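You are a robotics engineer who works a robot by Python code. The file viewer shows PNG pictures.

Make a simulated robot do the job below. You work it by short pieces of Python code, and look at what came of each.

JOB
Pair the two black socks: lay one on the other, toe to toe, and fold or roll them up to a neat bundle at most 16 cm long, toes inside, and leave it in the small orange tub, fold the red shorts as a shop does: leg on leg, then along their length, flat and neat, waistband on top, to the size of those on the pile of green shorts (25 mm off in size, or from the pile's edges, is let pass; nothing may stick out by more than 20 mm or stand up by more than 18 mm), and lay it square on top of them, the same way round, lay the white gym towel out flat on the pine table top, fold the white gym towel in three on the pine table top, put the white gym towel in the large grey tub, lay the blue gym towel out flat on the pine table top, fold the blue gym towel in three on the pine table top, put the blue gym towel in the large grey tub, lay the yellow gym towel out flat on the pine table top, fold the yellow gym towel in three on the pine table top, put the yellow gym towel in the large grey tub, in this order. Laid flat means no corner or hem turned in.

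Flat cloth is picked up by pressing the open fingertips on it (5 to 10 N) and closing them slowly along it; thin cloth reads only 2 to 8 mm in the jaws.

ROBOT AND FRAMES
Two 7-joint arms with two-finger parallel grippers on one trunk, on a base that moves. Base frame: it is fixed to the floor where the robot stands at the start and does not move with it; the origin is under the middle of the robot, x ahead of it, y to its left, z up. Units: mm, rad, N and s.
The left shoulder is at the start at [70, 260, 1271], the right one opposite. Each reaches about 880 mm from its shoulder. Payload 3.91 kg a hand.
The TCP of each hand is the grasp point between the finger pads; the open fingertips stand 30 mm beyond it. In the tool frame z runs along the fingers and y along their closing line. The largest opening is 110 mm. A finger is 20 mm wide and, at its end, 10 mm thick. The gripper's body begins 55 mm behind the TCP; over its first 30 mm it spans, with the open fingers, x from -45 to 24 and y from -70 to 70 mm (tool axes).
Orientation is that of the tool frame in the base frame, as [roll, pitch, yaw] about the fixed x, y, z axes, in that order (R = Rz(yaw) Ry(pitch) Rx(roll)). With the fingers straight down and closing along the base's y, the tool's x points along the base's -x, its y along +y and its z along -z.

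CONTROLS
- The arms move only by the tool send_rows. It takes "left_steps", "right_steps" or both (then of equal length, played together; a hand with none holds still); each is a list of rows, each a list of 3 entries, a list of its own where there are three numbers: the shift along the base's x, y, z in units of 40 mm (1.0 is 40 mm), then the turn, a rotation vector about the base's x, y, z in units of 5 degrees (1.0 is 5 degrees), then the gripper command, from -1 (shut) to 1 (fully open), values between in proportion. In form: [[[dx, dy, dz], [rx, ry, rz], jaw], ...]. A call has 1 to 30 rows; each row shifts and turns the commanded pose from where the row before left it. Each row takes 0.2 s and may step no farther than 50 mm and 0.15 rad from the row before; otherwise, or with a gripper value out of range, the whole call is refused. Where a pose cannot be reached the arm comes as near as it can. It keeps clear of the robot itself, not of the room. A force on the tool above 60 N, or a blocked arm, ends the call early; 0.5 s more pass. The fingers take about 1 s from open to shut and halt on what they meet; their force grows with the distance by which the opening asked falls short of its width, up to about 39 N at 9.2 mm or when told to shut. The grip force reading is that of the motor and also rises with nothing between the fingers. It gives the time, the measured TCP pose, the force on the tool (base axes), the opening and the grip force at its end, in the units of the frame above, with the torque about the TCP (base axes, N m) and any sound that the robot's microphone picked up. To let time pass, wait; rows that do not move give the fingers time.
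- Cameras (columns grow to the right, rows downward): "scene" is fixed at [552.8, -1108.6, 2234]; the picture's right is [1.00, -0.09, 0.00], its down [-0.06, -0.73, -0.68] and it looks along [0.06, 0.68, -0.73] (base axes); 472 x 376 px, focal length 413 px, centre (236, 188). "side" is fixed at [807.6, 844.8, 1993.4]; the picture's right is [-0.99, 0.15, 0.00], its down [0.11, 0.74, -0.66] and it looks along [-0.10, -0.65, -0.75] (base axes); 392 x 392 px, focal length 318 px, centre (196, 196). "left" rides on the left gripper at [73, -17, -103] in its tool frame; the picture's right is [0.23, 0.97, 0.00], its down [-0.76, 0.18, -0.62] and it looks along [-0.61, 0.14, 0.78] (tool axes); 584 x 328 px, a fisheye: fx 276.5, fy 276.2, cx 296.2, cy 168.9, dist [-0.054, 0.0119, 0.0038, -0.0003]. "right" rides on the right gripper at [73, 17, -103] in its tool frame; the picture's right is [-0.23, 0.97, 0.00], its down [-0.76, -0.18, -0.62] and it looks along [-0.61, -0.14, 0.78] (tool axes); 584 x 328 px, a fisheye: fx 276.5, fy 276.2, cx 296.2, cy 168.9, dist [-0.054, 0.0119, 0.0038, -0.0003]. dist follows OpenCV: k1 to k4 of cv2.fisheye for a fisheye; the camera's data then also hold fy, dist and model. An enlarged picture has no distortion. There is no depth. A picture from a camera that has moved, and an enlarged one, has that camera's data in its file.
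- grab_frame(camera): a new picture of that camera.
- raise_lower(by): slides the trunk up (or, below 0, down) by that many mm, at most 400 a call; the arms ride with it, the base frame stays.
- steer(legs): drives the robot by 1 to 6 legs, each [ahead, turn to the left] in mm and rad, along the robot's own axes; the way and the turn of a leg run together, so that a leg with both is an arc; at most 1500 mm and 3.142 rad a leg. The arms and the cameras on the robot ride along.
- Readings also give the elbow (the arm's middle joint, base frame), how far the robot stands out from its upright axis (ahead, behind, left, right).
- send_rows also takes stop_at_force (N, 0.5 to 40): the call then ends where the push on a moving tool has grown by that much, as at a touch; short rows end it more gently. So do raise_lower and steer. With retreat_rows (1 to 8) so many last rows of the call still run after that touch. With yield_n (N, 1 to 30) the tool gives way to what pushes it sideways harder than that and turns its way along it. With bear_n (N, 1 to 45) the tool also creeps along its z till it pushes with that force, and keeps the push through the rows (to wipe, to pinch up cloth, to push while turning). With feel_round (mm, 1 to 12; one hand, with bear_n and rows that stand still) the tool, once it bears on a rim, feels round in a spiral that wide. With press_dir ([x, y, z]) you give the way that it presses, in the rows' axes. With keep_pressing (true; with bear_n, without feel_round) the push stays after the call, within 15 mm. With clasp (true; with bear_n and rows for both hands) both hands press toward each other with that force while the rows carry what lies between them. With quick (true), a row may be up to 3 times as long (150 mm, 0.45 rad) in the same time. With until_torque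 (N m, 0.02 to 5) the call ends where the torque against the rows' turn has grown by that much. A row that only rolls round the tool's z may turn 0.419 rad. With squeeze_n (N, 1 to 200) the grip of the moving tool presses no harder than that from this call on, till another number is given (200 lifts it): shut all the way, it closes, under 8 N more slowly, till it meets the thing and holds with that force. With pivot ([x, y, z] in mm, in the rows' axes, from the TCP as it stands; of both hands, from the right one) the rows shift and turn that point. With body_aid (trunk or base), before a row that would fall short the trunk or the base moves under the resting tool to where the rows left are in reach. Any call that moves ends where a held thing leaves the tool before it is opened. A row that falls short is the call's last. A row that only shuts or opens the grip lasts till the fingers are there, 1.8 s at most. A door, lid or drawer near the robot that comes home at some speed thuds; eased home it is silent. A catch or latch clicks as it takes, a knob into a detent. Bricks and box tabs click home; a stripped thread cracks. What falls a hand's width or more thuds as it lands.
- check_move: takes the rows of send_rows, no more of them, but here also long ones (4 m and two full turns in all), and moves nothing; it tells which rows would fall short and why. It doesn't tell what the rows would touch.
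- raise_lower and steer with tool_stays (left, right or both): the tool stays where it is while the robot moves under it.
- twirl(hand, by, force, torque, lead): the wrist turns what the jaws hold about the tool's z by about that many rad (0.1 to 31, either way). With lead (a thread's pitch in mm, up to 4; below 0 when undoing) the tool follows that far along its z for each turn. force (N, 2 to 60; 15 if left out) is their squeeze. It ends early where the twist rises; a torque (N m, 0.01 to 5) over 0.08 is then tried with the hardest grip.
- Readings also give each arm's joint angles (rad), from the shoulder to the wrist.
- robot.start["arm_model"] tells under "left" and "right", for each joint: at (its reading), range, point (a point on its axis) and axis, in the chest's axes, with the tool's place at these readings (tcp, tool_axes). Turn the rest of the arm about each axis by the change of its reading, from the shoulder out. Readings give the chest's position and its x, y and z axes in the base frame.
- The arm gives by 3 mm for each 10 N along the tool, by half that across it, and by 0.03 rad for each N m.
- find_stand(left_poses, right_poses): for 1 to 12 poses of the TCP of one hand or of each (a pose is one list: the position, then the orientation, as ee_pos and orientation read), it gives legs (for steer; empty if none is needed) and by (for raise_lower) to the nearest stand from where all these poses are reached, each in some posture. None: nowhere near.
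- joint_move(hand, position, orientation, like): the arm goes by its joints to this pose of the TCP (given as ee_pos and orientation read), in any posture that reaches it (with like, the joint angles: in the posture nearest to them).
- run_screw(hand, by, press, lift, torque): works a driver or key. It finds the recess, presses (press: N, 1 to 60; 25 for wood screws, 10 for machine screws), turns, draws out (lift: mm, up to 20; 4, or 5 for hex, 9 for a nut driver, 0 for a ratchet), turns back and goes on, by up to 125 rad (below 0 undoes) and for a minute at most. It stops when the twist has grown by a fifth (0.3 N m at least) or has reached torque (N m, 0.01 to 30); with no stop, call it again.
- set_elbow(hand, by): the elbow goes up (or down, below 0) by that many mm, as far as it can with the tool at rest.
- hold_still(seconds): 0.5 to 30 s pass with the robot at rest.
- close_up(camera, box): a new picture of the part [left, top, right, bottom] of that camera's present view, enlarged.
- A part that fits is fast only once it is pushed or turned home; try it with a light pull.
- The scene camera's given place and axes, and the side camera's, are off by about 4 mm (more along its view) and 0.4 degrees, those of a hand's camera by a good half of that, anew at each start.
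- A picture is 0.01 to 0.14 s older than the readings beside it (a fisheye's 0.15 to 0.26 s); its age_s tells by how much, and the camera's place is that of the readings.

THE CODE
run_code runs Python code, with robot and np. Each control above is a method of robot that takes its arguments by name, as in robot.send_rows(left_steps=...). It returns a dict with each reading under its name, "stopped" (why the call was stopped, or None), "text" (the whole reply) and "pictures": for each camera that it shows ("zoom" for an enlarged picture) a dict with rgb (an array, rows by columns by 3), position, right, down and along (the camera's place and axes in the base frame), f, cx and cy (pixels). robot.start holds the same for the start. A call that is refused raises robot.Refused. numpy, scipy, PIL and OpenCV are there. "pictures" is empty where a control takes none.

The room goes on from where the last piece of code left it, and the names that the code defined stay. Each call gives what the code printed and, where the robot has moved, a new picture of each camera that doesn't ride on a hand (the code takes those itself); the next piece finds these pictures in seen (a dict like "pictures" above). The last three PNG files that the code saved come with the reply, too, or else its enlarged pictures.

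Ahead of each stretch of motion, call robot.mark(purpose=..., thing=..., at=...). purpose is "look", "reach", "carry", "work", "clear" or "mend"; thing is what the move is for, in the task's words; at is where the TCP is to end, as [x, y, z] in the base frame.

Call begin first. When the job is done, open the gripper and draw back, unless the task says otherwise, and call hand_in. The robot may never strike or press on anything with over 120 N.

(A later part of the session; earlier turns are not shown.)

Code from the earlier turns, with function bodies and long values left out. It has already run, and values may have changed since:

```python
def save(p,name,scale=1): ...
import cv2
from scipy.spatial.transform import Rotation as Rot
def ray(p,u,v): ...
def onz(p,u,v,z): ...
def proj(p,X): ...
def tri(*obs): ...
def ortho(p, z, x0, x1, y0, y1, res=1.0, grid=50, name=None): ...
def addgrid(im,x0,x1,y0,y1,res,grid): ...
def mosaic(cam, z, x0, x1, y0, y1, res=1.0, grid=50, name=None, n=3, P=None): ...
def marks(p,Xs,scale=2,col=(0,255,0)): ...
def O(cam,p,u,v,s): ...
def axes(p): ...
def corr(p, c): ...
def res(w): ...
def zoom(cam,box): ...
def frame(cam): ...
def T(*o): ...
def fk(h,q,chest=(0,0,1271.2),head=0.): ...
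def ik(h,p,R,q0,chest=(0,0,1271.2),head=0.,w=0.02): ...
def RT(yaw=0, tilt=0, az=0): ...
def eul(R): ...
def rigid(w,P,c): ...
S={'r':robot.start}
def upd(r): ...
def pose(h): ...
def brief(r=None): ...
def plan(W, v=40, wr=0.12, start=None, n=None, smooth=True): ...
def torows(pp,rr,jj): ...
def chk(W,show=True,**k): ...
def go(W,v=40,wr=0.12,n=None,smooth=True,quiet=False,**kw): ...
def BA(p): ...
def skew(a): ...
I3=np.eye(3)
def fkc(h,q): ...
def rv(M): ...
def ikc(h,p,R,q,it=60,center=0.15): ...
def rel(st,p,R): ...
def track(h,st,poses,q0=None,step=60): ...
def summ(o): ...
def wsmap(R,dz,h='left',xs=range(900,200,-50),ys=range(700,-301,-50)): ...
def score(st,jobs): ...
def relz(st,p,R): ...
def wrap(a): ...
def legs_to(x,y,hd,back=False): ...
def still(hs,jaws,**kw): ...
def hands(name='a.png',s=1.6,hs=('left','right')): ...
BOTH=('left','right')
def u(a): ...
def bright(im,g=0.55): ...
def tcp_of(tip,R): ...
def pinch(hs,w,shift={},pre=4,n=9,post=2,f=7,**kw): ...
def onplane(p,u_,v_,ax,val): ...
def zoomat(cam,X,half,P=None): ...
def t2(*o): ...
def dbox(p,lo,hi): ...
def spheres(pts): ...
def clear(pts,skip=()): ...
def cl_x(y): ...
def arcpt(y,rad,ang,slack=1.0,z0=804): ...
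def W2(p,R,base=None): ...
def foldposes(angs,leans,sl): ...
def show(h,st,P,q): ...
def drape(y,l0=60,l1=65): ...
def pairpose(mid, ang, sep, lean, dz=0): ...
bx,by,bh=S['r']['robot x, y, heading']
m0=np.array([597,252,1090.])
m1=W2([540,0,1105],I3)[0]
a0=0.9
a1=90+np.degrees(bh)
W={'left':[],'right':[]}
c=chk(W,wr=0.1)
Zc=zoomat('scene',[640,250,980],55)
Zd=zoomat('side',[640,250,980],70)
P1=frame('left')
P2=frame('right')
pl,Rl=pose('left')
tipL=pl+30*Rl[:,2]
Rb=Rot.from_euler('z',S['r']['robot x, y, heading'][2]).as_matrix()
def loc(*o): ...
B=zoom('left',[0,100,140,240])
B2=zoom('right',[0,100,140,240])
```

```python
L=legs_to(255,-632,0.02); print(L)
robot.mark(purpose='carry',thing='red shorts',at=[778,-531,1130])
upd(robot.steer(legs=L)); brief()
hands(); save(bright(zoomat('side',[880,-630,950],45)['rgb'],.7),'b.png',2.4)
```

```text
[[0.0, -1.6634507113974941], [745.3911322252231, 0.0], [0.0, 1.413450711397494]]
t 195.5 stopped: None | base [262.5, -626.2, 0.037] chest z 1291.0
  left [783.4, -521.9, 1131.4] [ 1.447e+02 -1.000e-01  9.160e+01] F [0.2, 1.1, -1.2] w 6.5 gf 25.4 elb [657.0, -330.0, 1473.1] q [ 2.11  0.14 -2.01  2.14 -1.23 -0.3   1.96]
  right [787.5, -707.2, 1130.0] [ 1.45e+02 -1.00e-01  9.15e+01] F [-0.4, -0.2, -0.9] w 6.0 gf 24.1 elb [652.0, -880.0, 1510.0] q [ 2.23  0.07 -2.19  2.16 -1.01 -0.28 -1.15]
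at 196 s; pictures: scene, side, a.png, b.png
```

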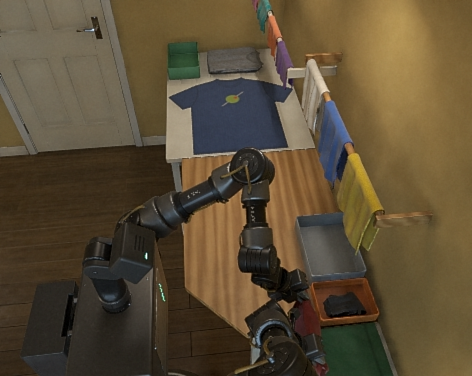

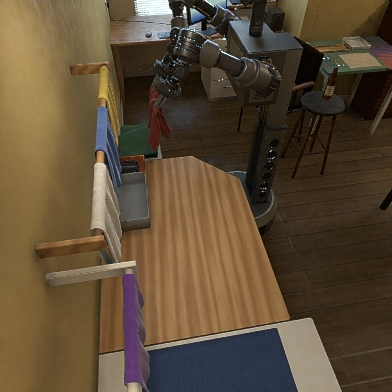

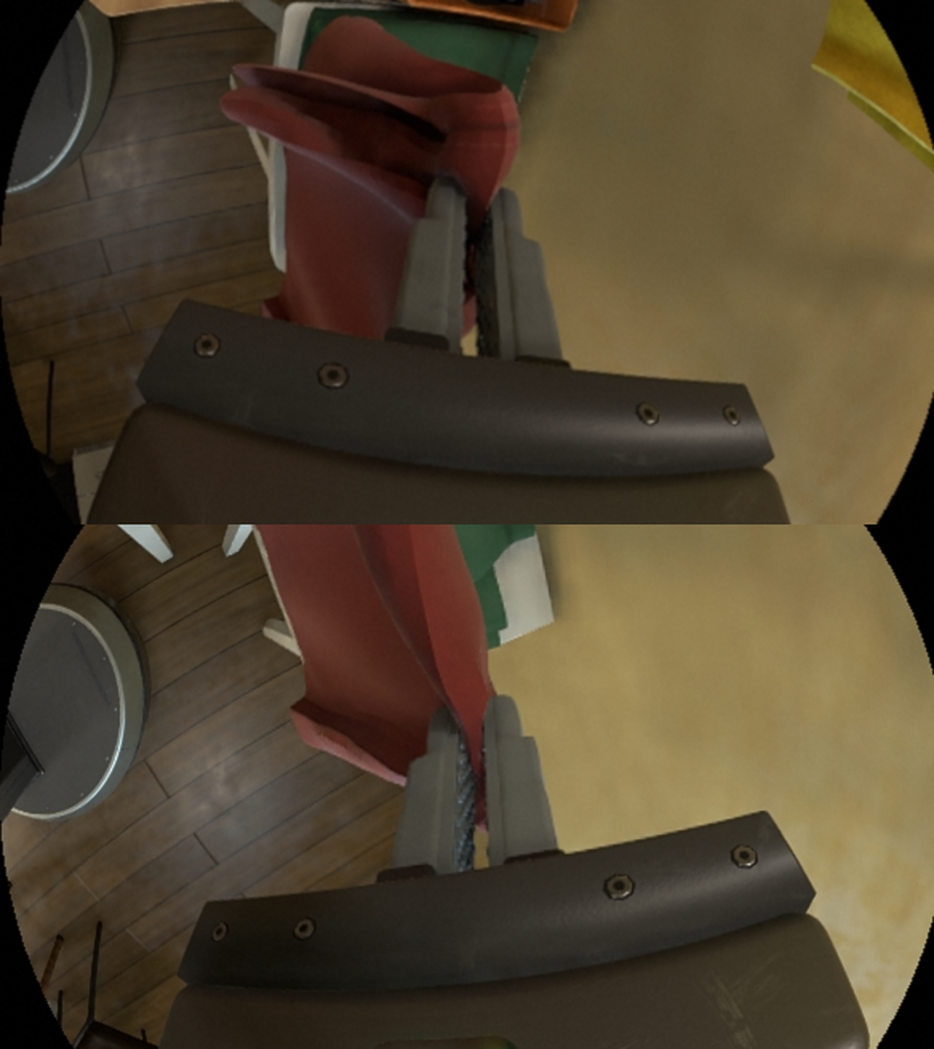

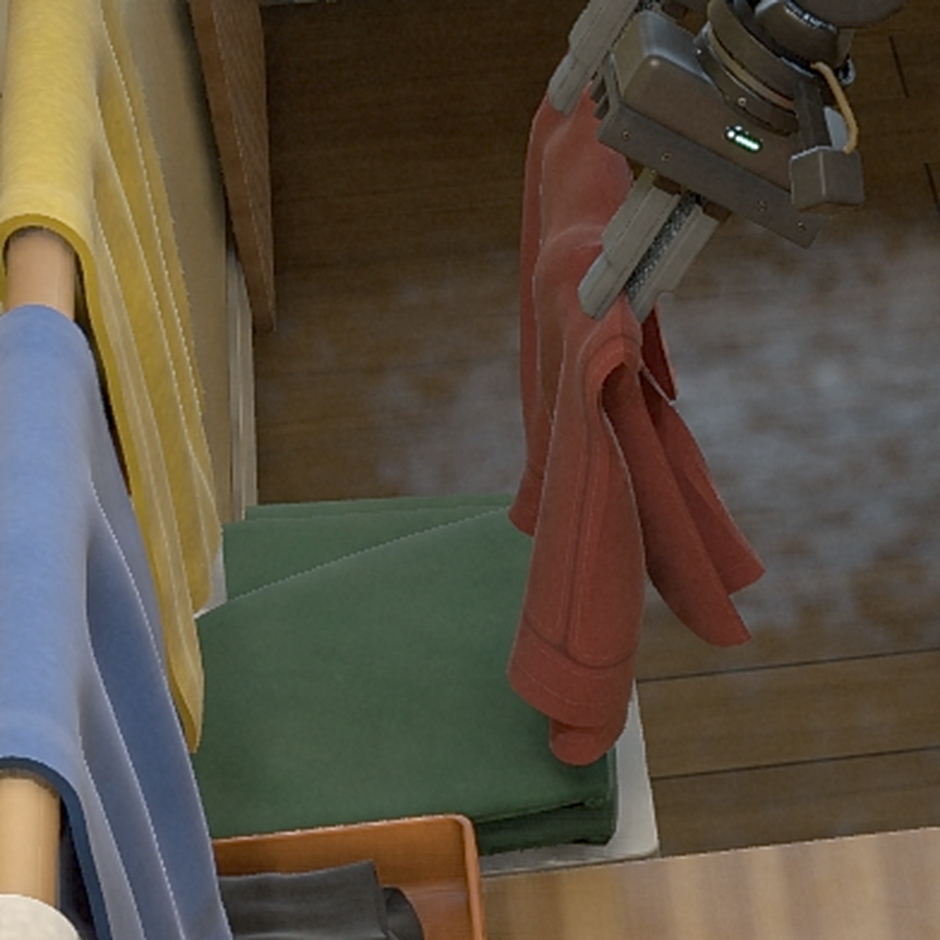

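```python
def pairW(pts,ang=91,sep=186,y=-622):
    W={'left':[],'right':[]}
    for x,z,l in pts:
        a,b=pairpose([x,y+(x-842)*np.tan(np.radians(ang-90)),z],ang,sep,l); W['left'].append(a); W['right'].append(b)
    return W
A=[(860,1128,38),(990,1132,46),(1085,1118,50)]
Bp=[(1090,1055,50),(1060,1005,52),(1000,950,56),(930,902,61),(875,872,65),(848,862,66)]
W=pairW(A+Bp); chk(W)
st=(*S['r']['robot x, y, heading'],1291)
for h in BOTH: show(h,st,W[h],np.array(S['r'][h+'_joint angles']))
robot.mark(purpose='carry',thing='red shorts',at=W['left'][-1][0].tolist())
go(pairW(A),v=[25,30,18])
hands(); save(bright(zoomat('scene',[1000,-560,950],60)['rgb'],.7),'b.png',2.2)
```

```text
22 rows: every row is in reach
left (262.5, -626.2, 0.037, 1291) [(0, 0.38, 5, 191), (0, 0.39, 5, 100), (0, 0.46, 2, 57), (0, 0.47, 2, 54), (0, 0.55, 2, 69), (0, 0.61, 2, 115), (0, 0.63, 3, 201), (0, 0.26, 3, 222), (0, 0.16, 3, 215)]
right (262.5, -626.2, 0.037, 1291) [(0, 0.37, 5, 310), (0, 0.38, 5, 218), (0, 0.5, 5, 131), (0, 0.55, 2, 126), (0, 0.61, 2, 160), (0, 0.66, 2, 226), (0, 0.49, 3, 304), (0, 0.24, 3, 364), (0, 0.23, 3, 368)]
t 199.5 stopped: None | base [262.5, -626.2, 0.037] chest z 1291.2
  left [1060.6, -525.7, 1136.9] [130.2   0.   90.8] F [0.1, 1.6, -1.0] w 6.2 gf 24.9 elb [695.0, -373.0, 1379.0] q [ 1.85  0.02 -2.16  1.05 -0.78 -0.24  1.09]
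  right [1063.1, -711.1, 1136.7] [130.    0.3  91. ] F [-0.4, 0.0, -0.7] w 6.0 gf 23.3 elb [709.0, -877.0, 1387.0] q [ 1.87  0.07 -2.18  1.12 -0.77 -0.27 -2.01]
  >> left joints allow a turn about the tool's z of: [4.363, -5.061] | right joints allow a turn about the tool's z of: [6.283, -1.222]
  off: {'left': [0.2, -0.5, -0.4], 'right': [-0.5, 0.0, -0.6]} 14 rows
at 200 s; pictures: scene, side, a.png, b.png
```

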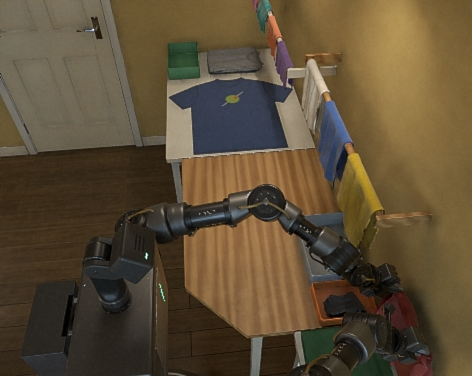

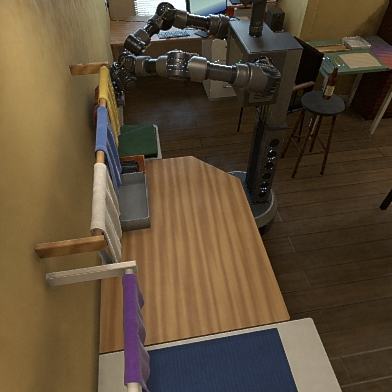

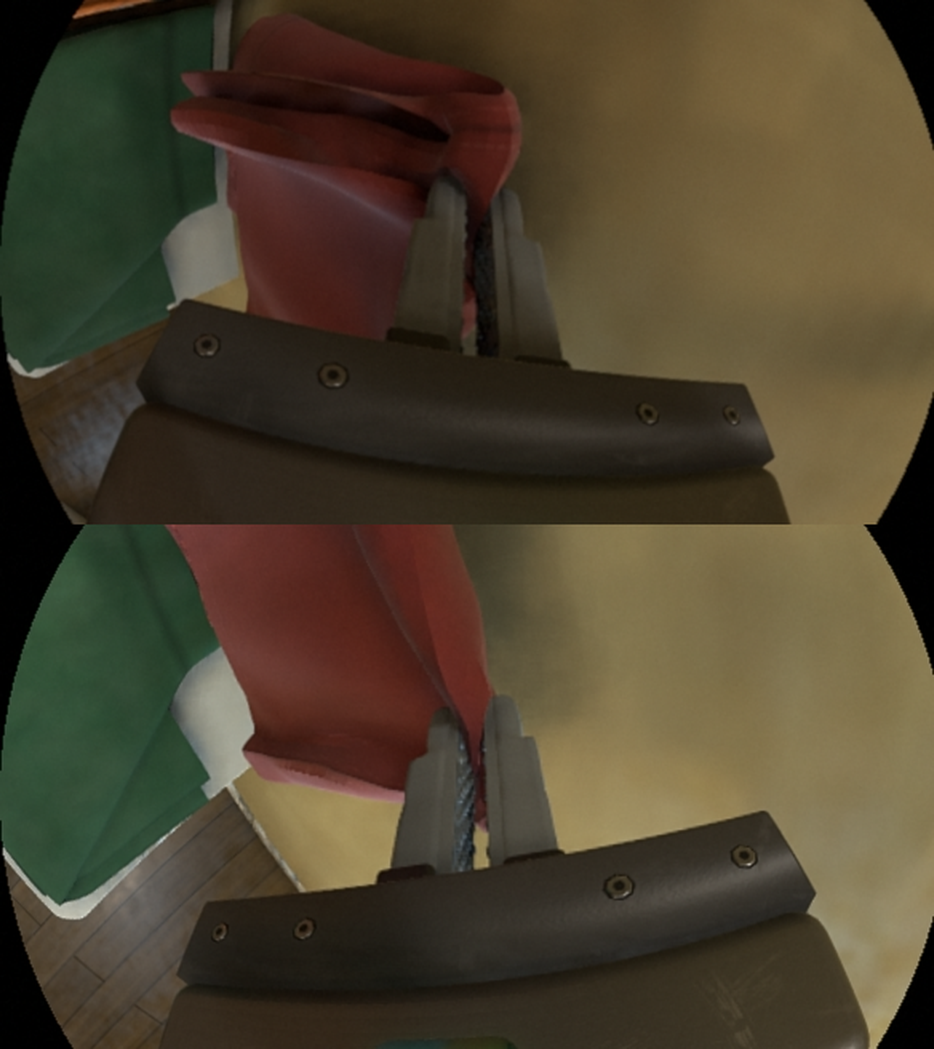

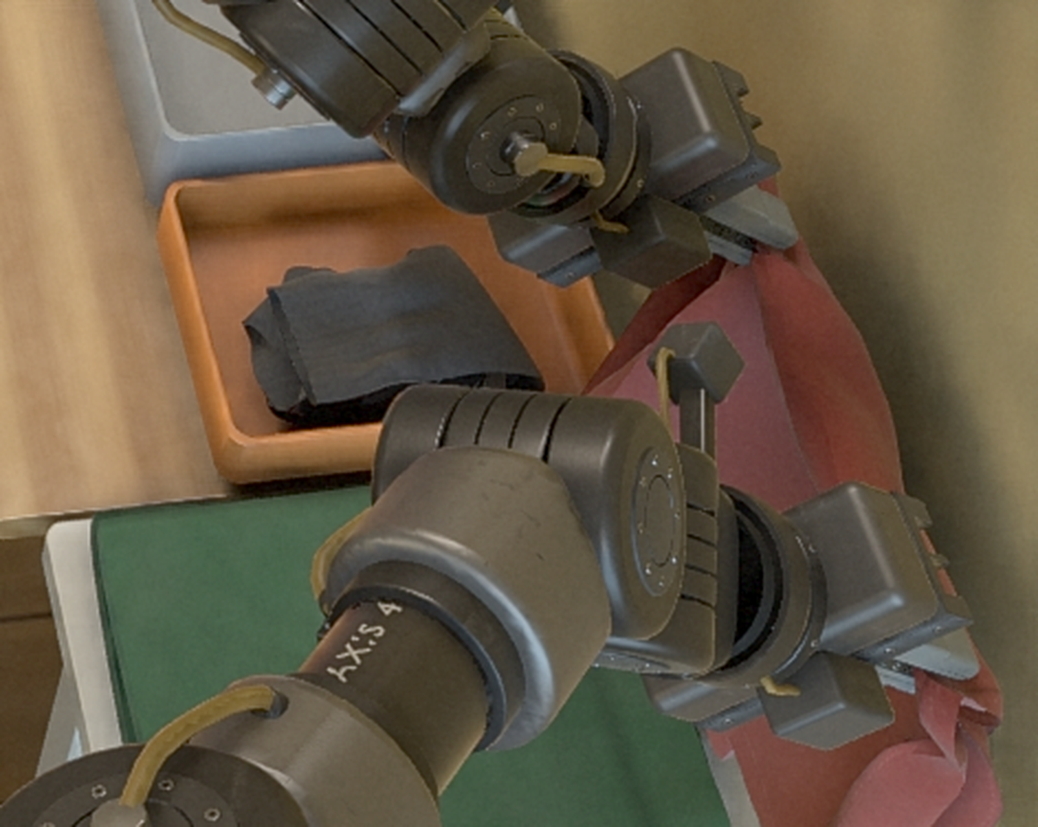

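```python
GL=zoom('left',[0,0,200,240]); GR=zoom('right',[0,20,200,260])
save(bright(GL['rgb'],.7),'a.png',1.9); save(bright(GR['rgb'],.7),'b.png',1.9)
PLg=frame('left'); PRg=frame('right')
save(np.hstack([ortho(GL,835,780,1140,-860,-440,res=0.6,grid=20),ortho(GR,835,780,1140,-860,-440,res=0.6,grid=20)]),'c.png')
```

```text
at 200 s; pictures: a.png, b.png, c.png
```

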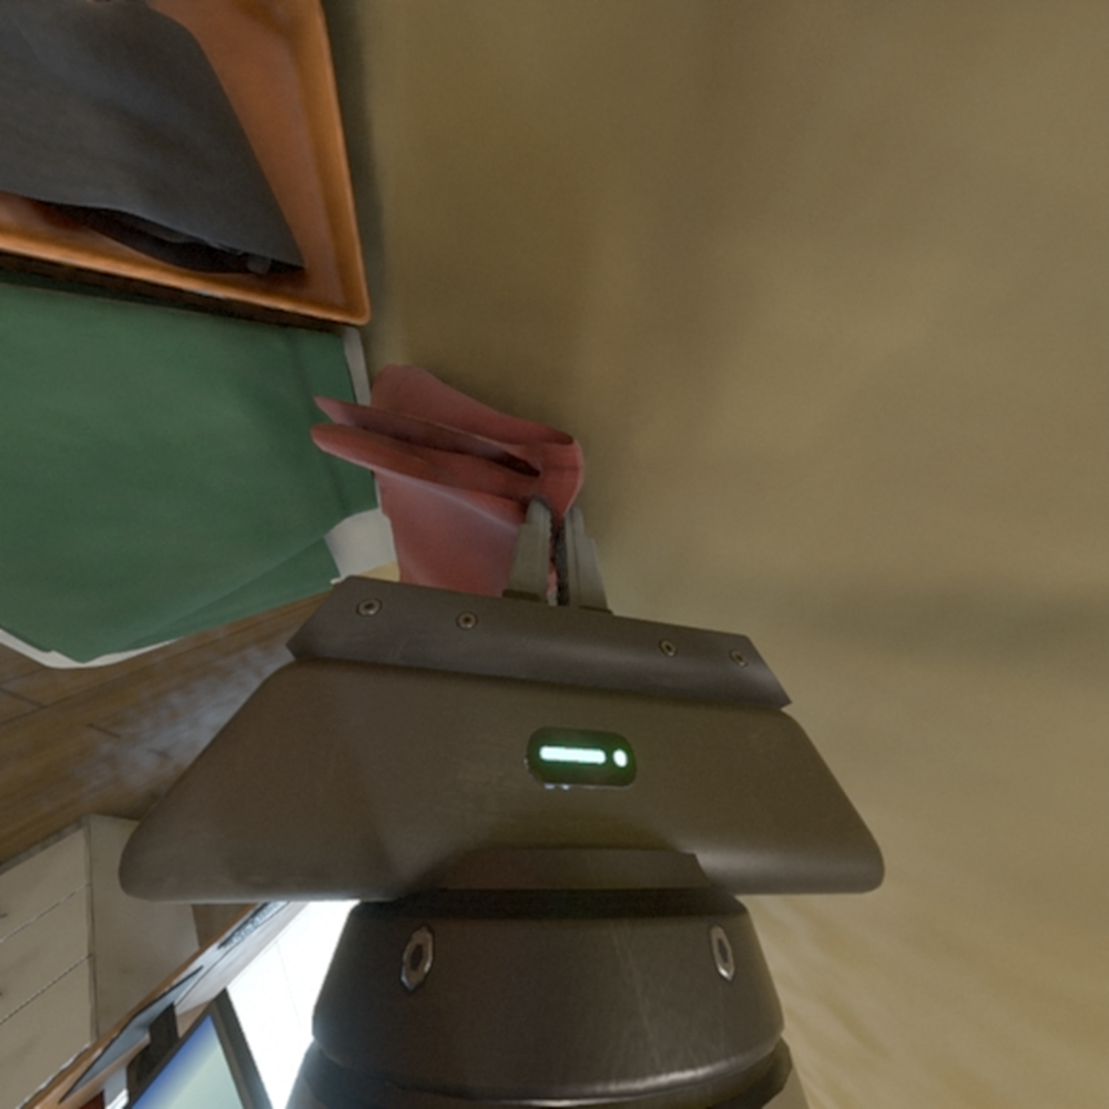

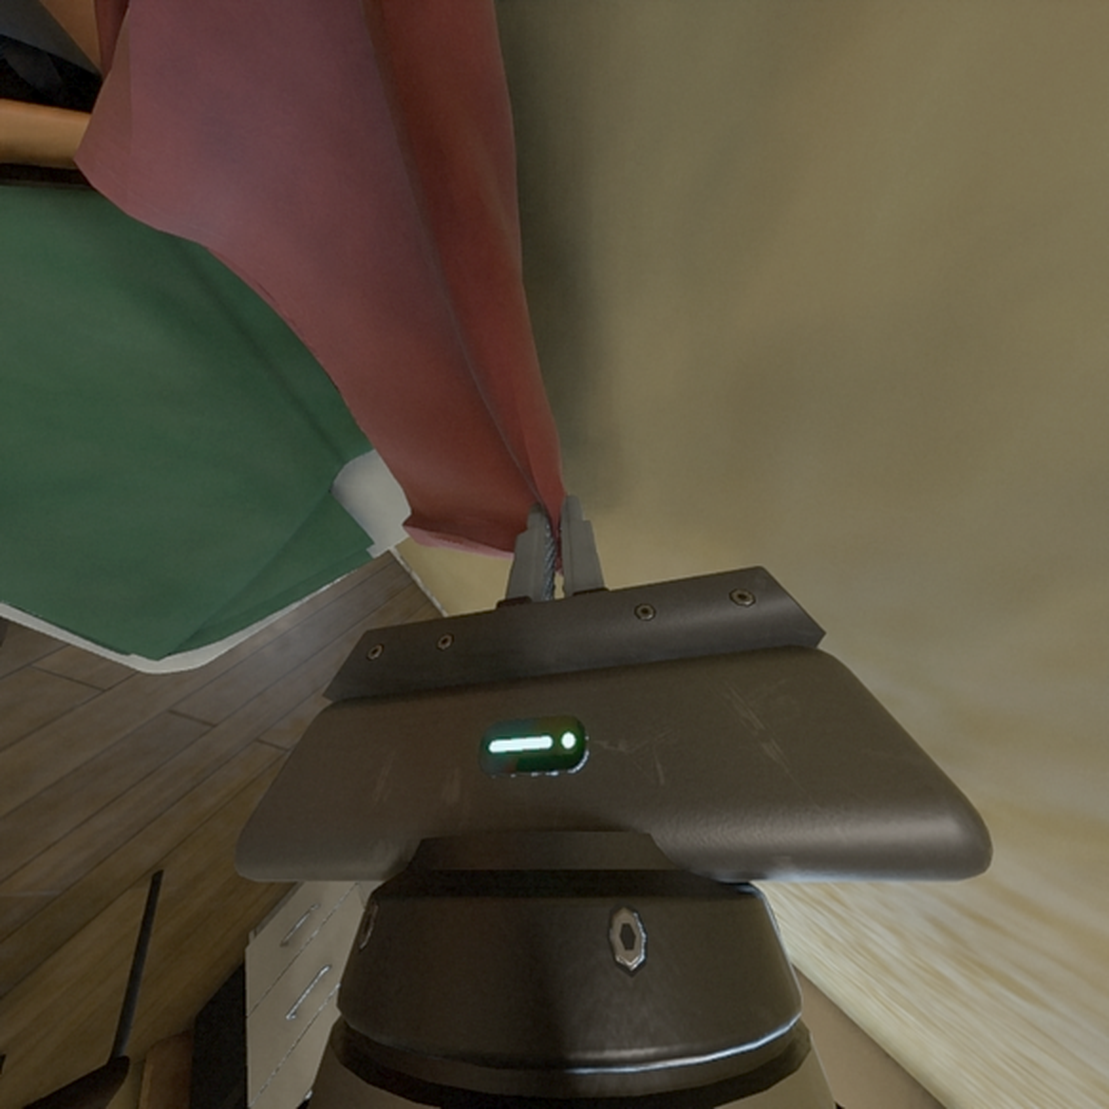

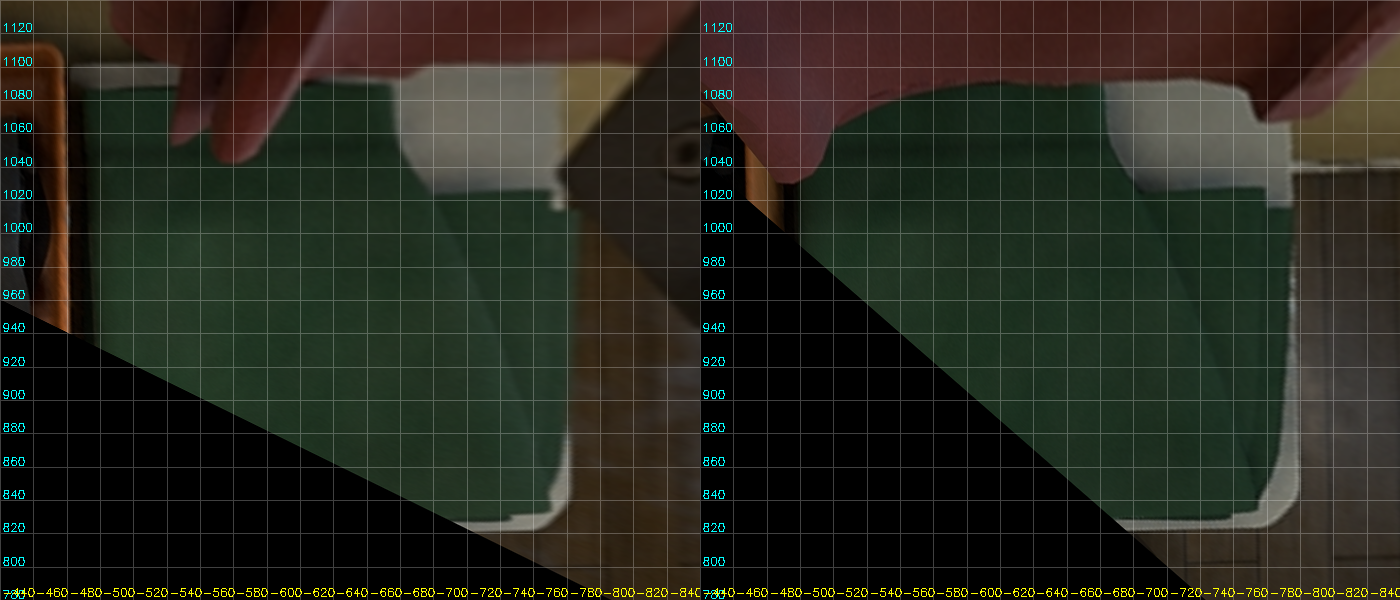

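```python
Bp=[(1090,1048,50),(1058,995,52),(1000,940,56),(930,893,61),(885,868,64)]
robot.mark(purpose='carry',thing='red shorts',at=pairW(Bp)['left'][-1][0].tolist())
go(pairW(Bp,y=-623),v=[18,18,20,20,14])
hands(); save(bright(zoomat('side',[930,-630,850],36)['rgb'],.7),'b.png',2.4); save(bright(zoomat('scene',[1000,-560,850],55)['rgb'],.7),'c.png',2.2)
```

```text
t 205.1 stopped: None | base [262.5, -626.2, 0.037] chest z 1290.7
  left [855.8, -529.1, 880.9] [1.159e+02 1.000e-01 9.090e+01] F [0.8, 2.1, 0.1] w 6.2 gf 23.7 elb [692.0, -336.0, 1196.0] q [ 1.37  0.11 -2.31  1.64 -0.5  -1.35  1.23]
  right [860.5, -715.6, 881.5] [116.   -0.3  91.1] F [-0.2, -0.5, -0.2] w 6.0 gf 23.5 elb [710.0, -908.0, 1202.0] q [ 1.39  0.15 -2.33  1.67 -0.52 -1.36 -1.87]
  >> left joints allow a turn about the tool's z of: [4.887, -4.712] | right joints allow a turn about the tool's z of: [6.283, -1.92]
  off: {'left': [-0.6, 0.6, -0.3], 'right': [0.8, 0.1, 0.3]} 22 rows
at 206 s; pictures: scene, side, a.png, b.png, c.png
```

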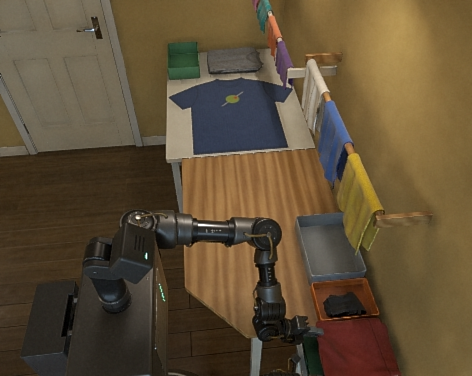

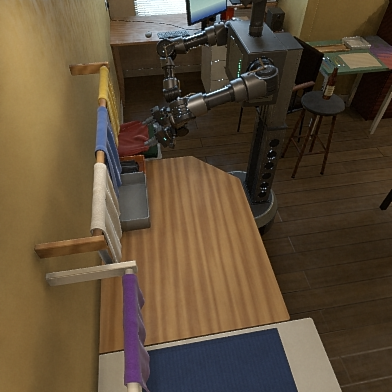

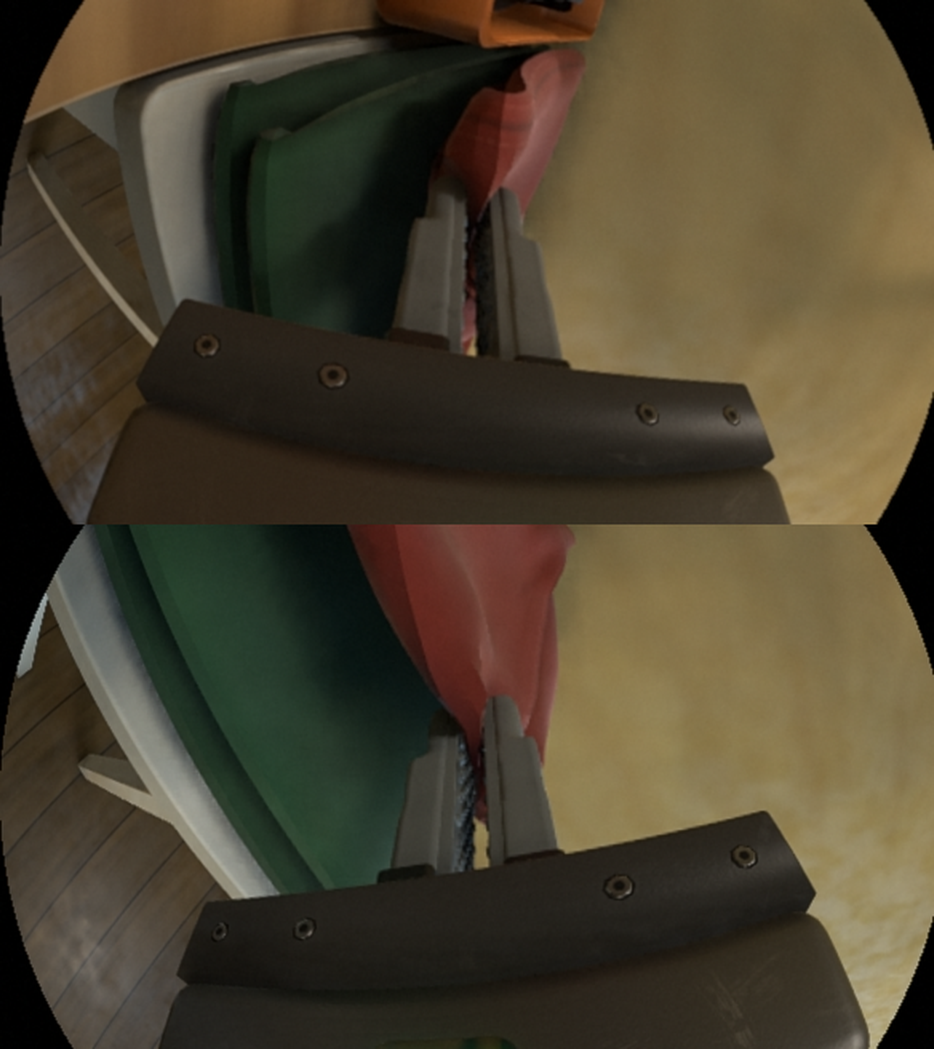

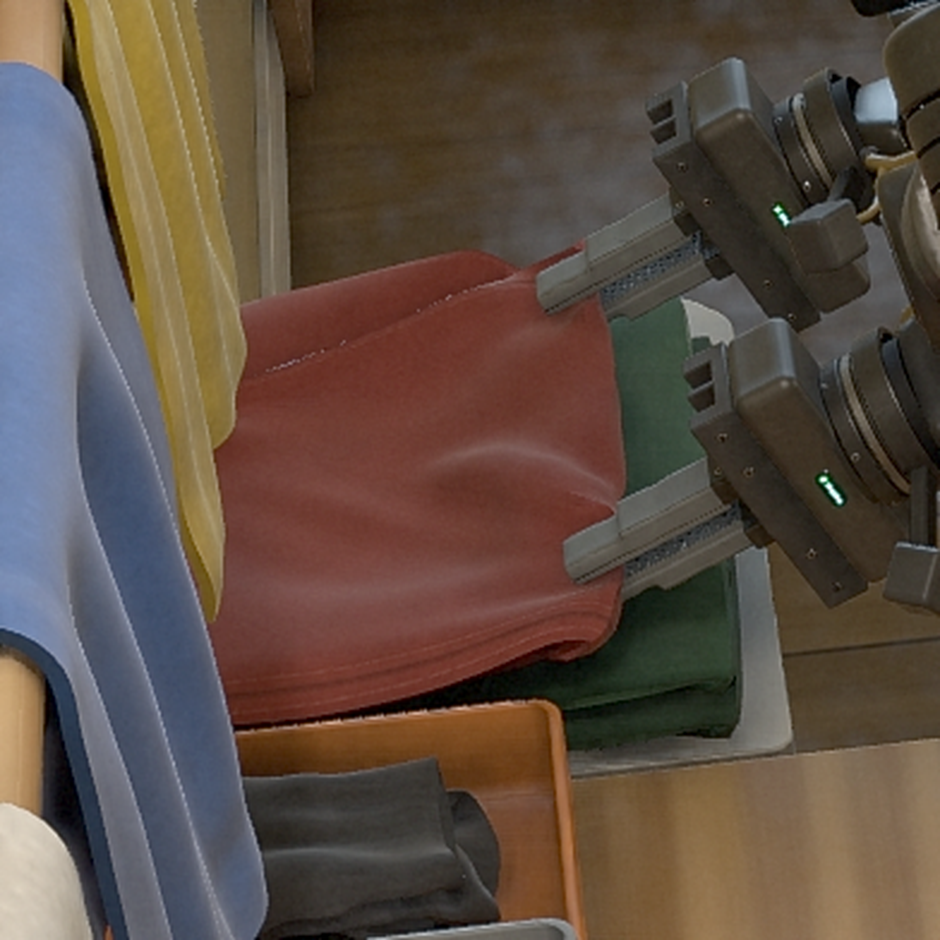

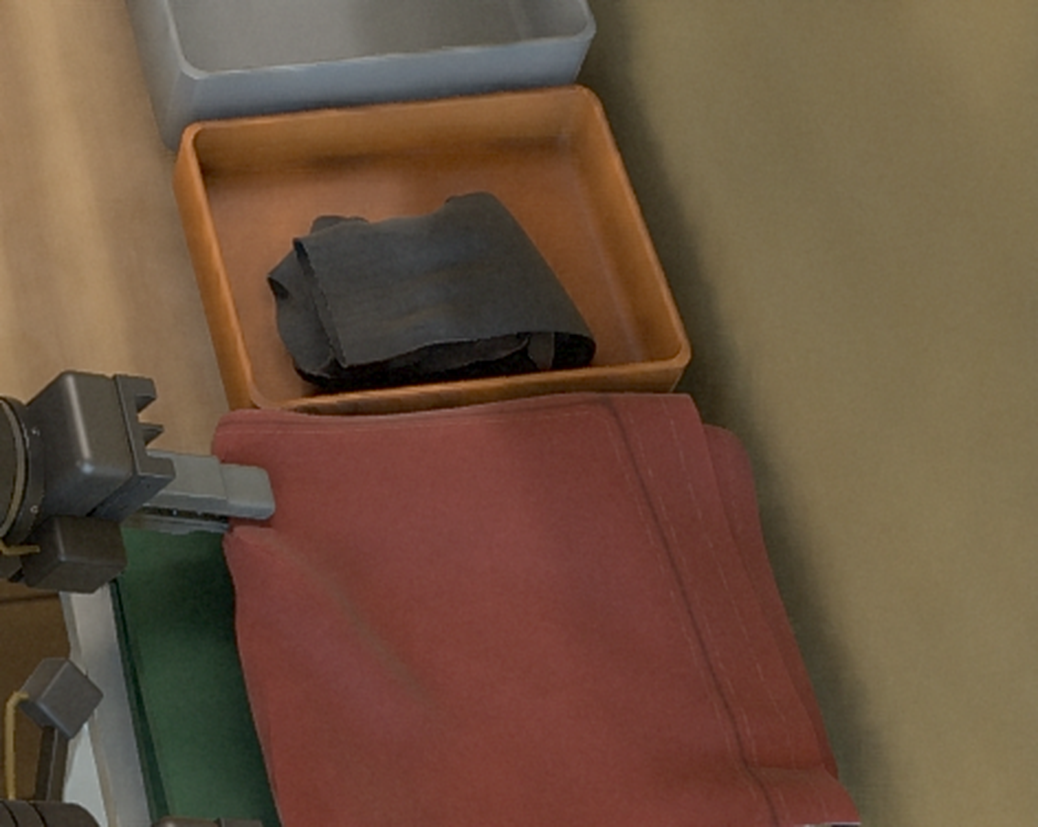

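```python
Bp=[(862,856,66),(846,846,68)]
W=pairW(Bp,y=-623); c=chk(W,v=10)
if 'short' not in c['text']:
    robot.mark(purpose='carry',thing='red shorts',at=W['left'][-1][0].tolist())
    go(W,v=10)
    hands(); save(bright(zoomat('side',[930,-630,850],36)['rgb'],.7),'b.png',2.4); save(bright(zoomat('scene',[1000,-560,850],55)['rgb'],.7),'c.png',2.2)
```

```text
5 rows: every row is in reach
t 207.0 stopped: None | base [262.5, -626.2, 0.037] chest z 1290.7
  left [817.3, -530.7, 857.4] [111.6  -0.2  90.9] F [1.1, 2.5, 1.3] w 6.0 gf 24.0 elb [685.0, -353.0, 1169.0] q [ 1.31  0.06 -2.4   1.66 -0.45 -1.52  1.27]
  right [819.3, -716.7, 857.4] [1.118e+02 1.000e-01 9.090e+01] F [0.4, -0.3, 0.4] w 6.0 gf 23.9 elb [701.0, -895.0, 1169.0] q [ 1.31  0.11 -2.4   1.7  -0.5  -1.55 -1.82]
  >> left joints allow a turn about the tool's z of: [5.411, -2.443] | right joints allow a turn about the tool's z of: [5.411, -2.094]
  off: {'left': [0.7, -0.3, 0.2], 'right': [-0.5, -0.3, 0.2]} 5 rows
at 207 s; pictures: scene, side, a.png, b.png, c.png
```

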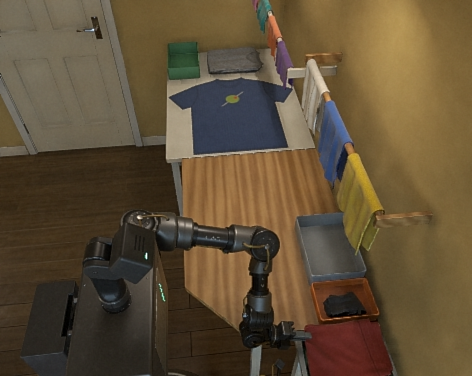

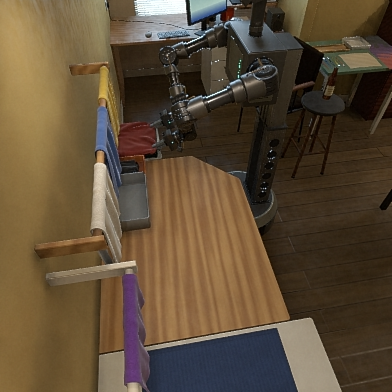

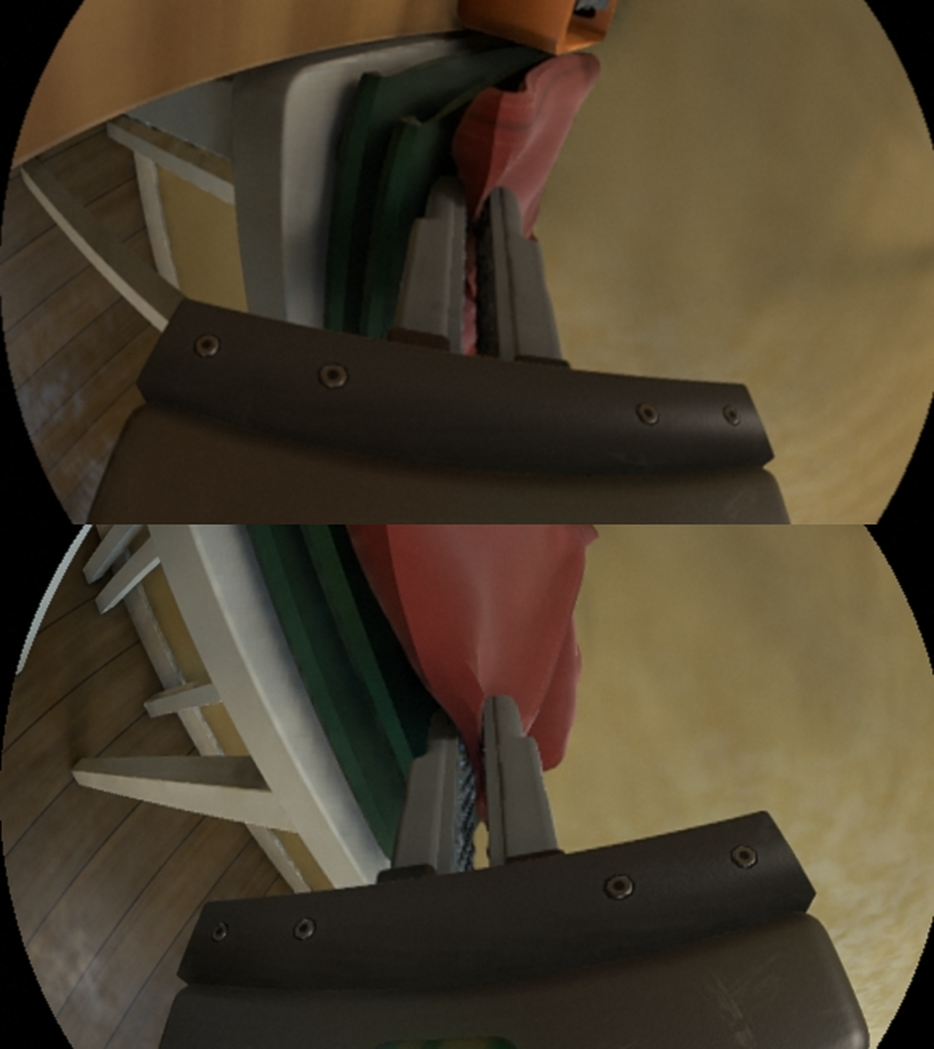

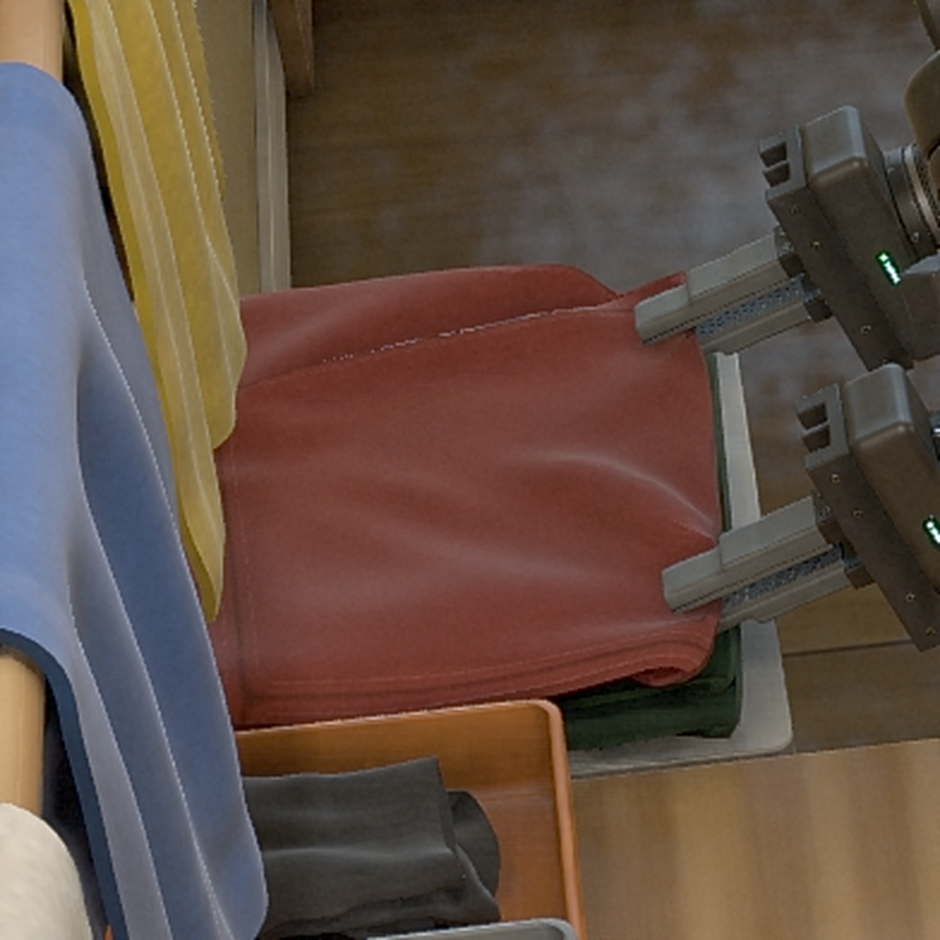

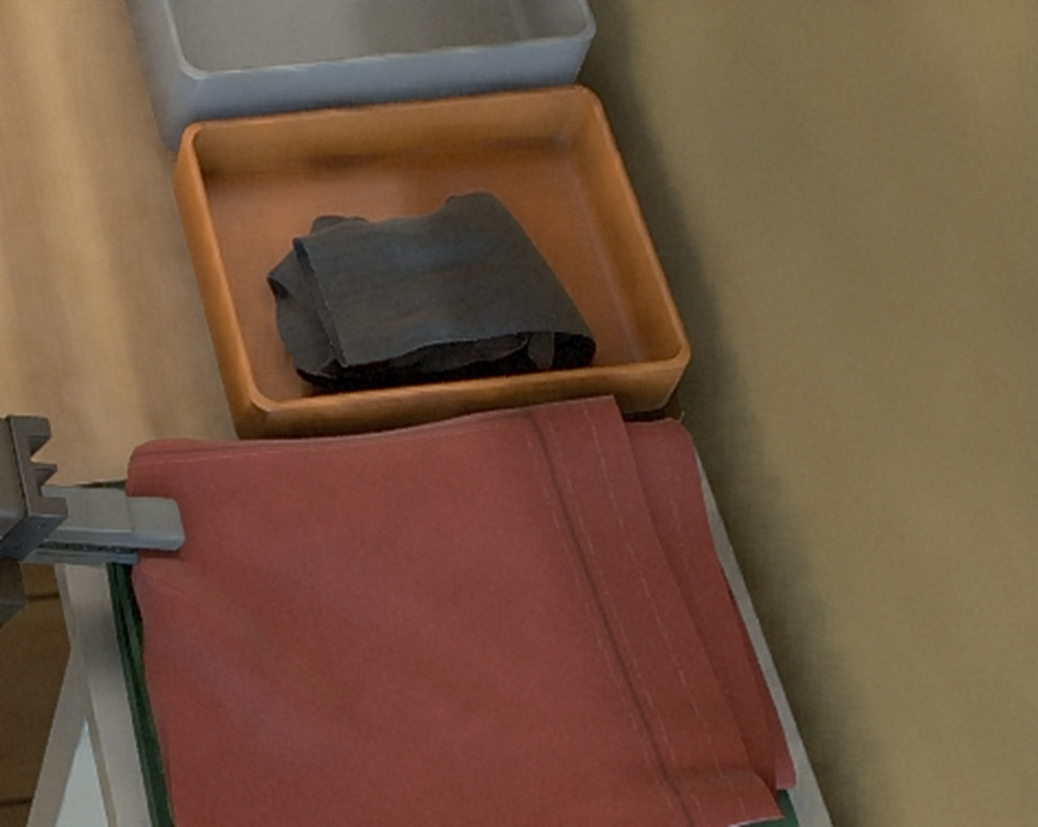

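```python
GREEN=np.array([[826,-500],[1090,-490],[1094,-683],[1053,-685],[1027,-709],[1029,-787],[828,-782]])
def overlay(im,x0,x1,y0,y1,res,P=GREEN,col=(0,255,0)):
    im=im.copy(); q=np.c_[(y1-P[:,1])/res,(x1-P[:,0])/res].round().astype(np.int32); cv2.polylines(im,[q],True,col,1); return im
bx_=(790,1140,-840,-440)
def pileviews(z=842,cams=('side','scene'),name='a.png'):
    save(np.hstack([overlay(addgrid(bright(mosaic(c,z,*bx_,res=0.5,grid=0,n=1),.7),*bx_,.5,20),*bx_,.5) for c in cams]),name)
pileviews()
Zd=zoomat('side',[930,-630,850],36); Zc=zoomat('scene',[1000,-560,850],55); Zl=zoom('left',[270,10,400,160]); save(bright(Zl['rgb'],.6),'b.png',1.8)
Zr=zoom('right',[230,0,400,200]); save(bright(Zr['rgb'],.6),'c.png',1.6)
```

```text
at 207 s; pictures: a.png, b.png, c.png
```

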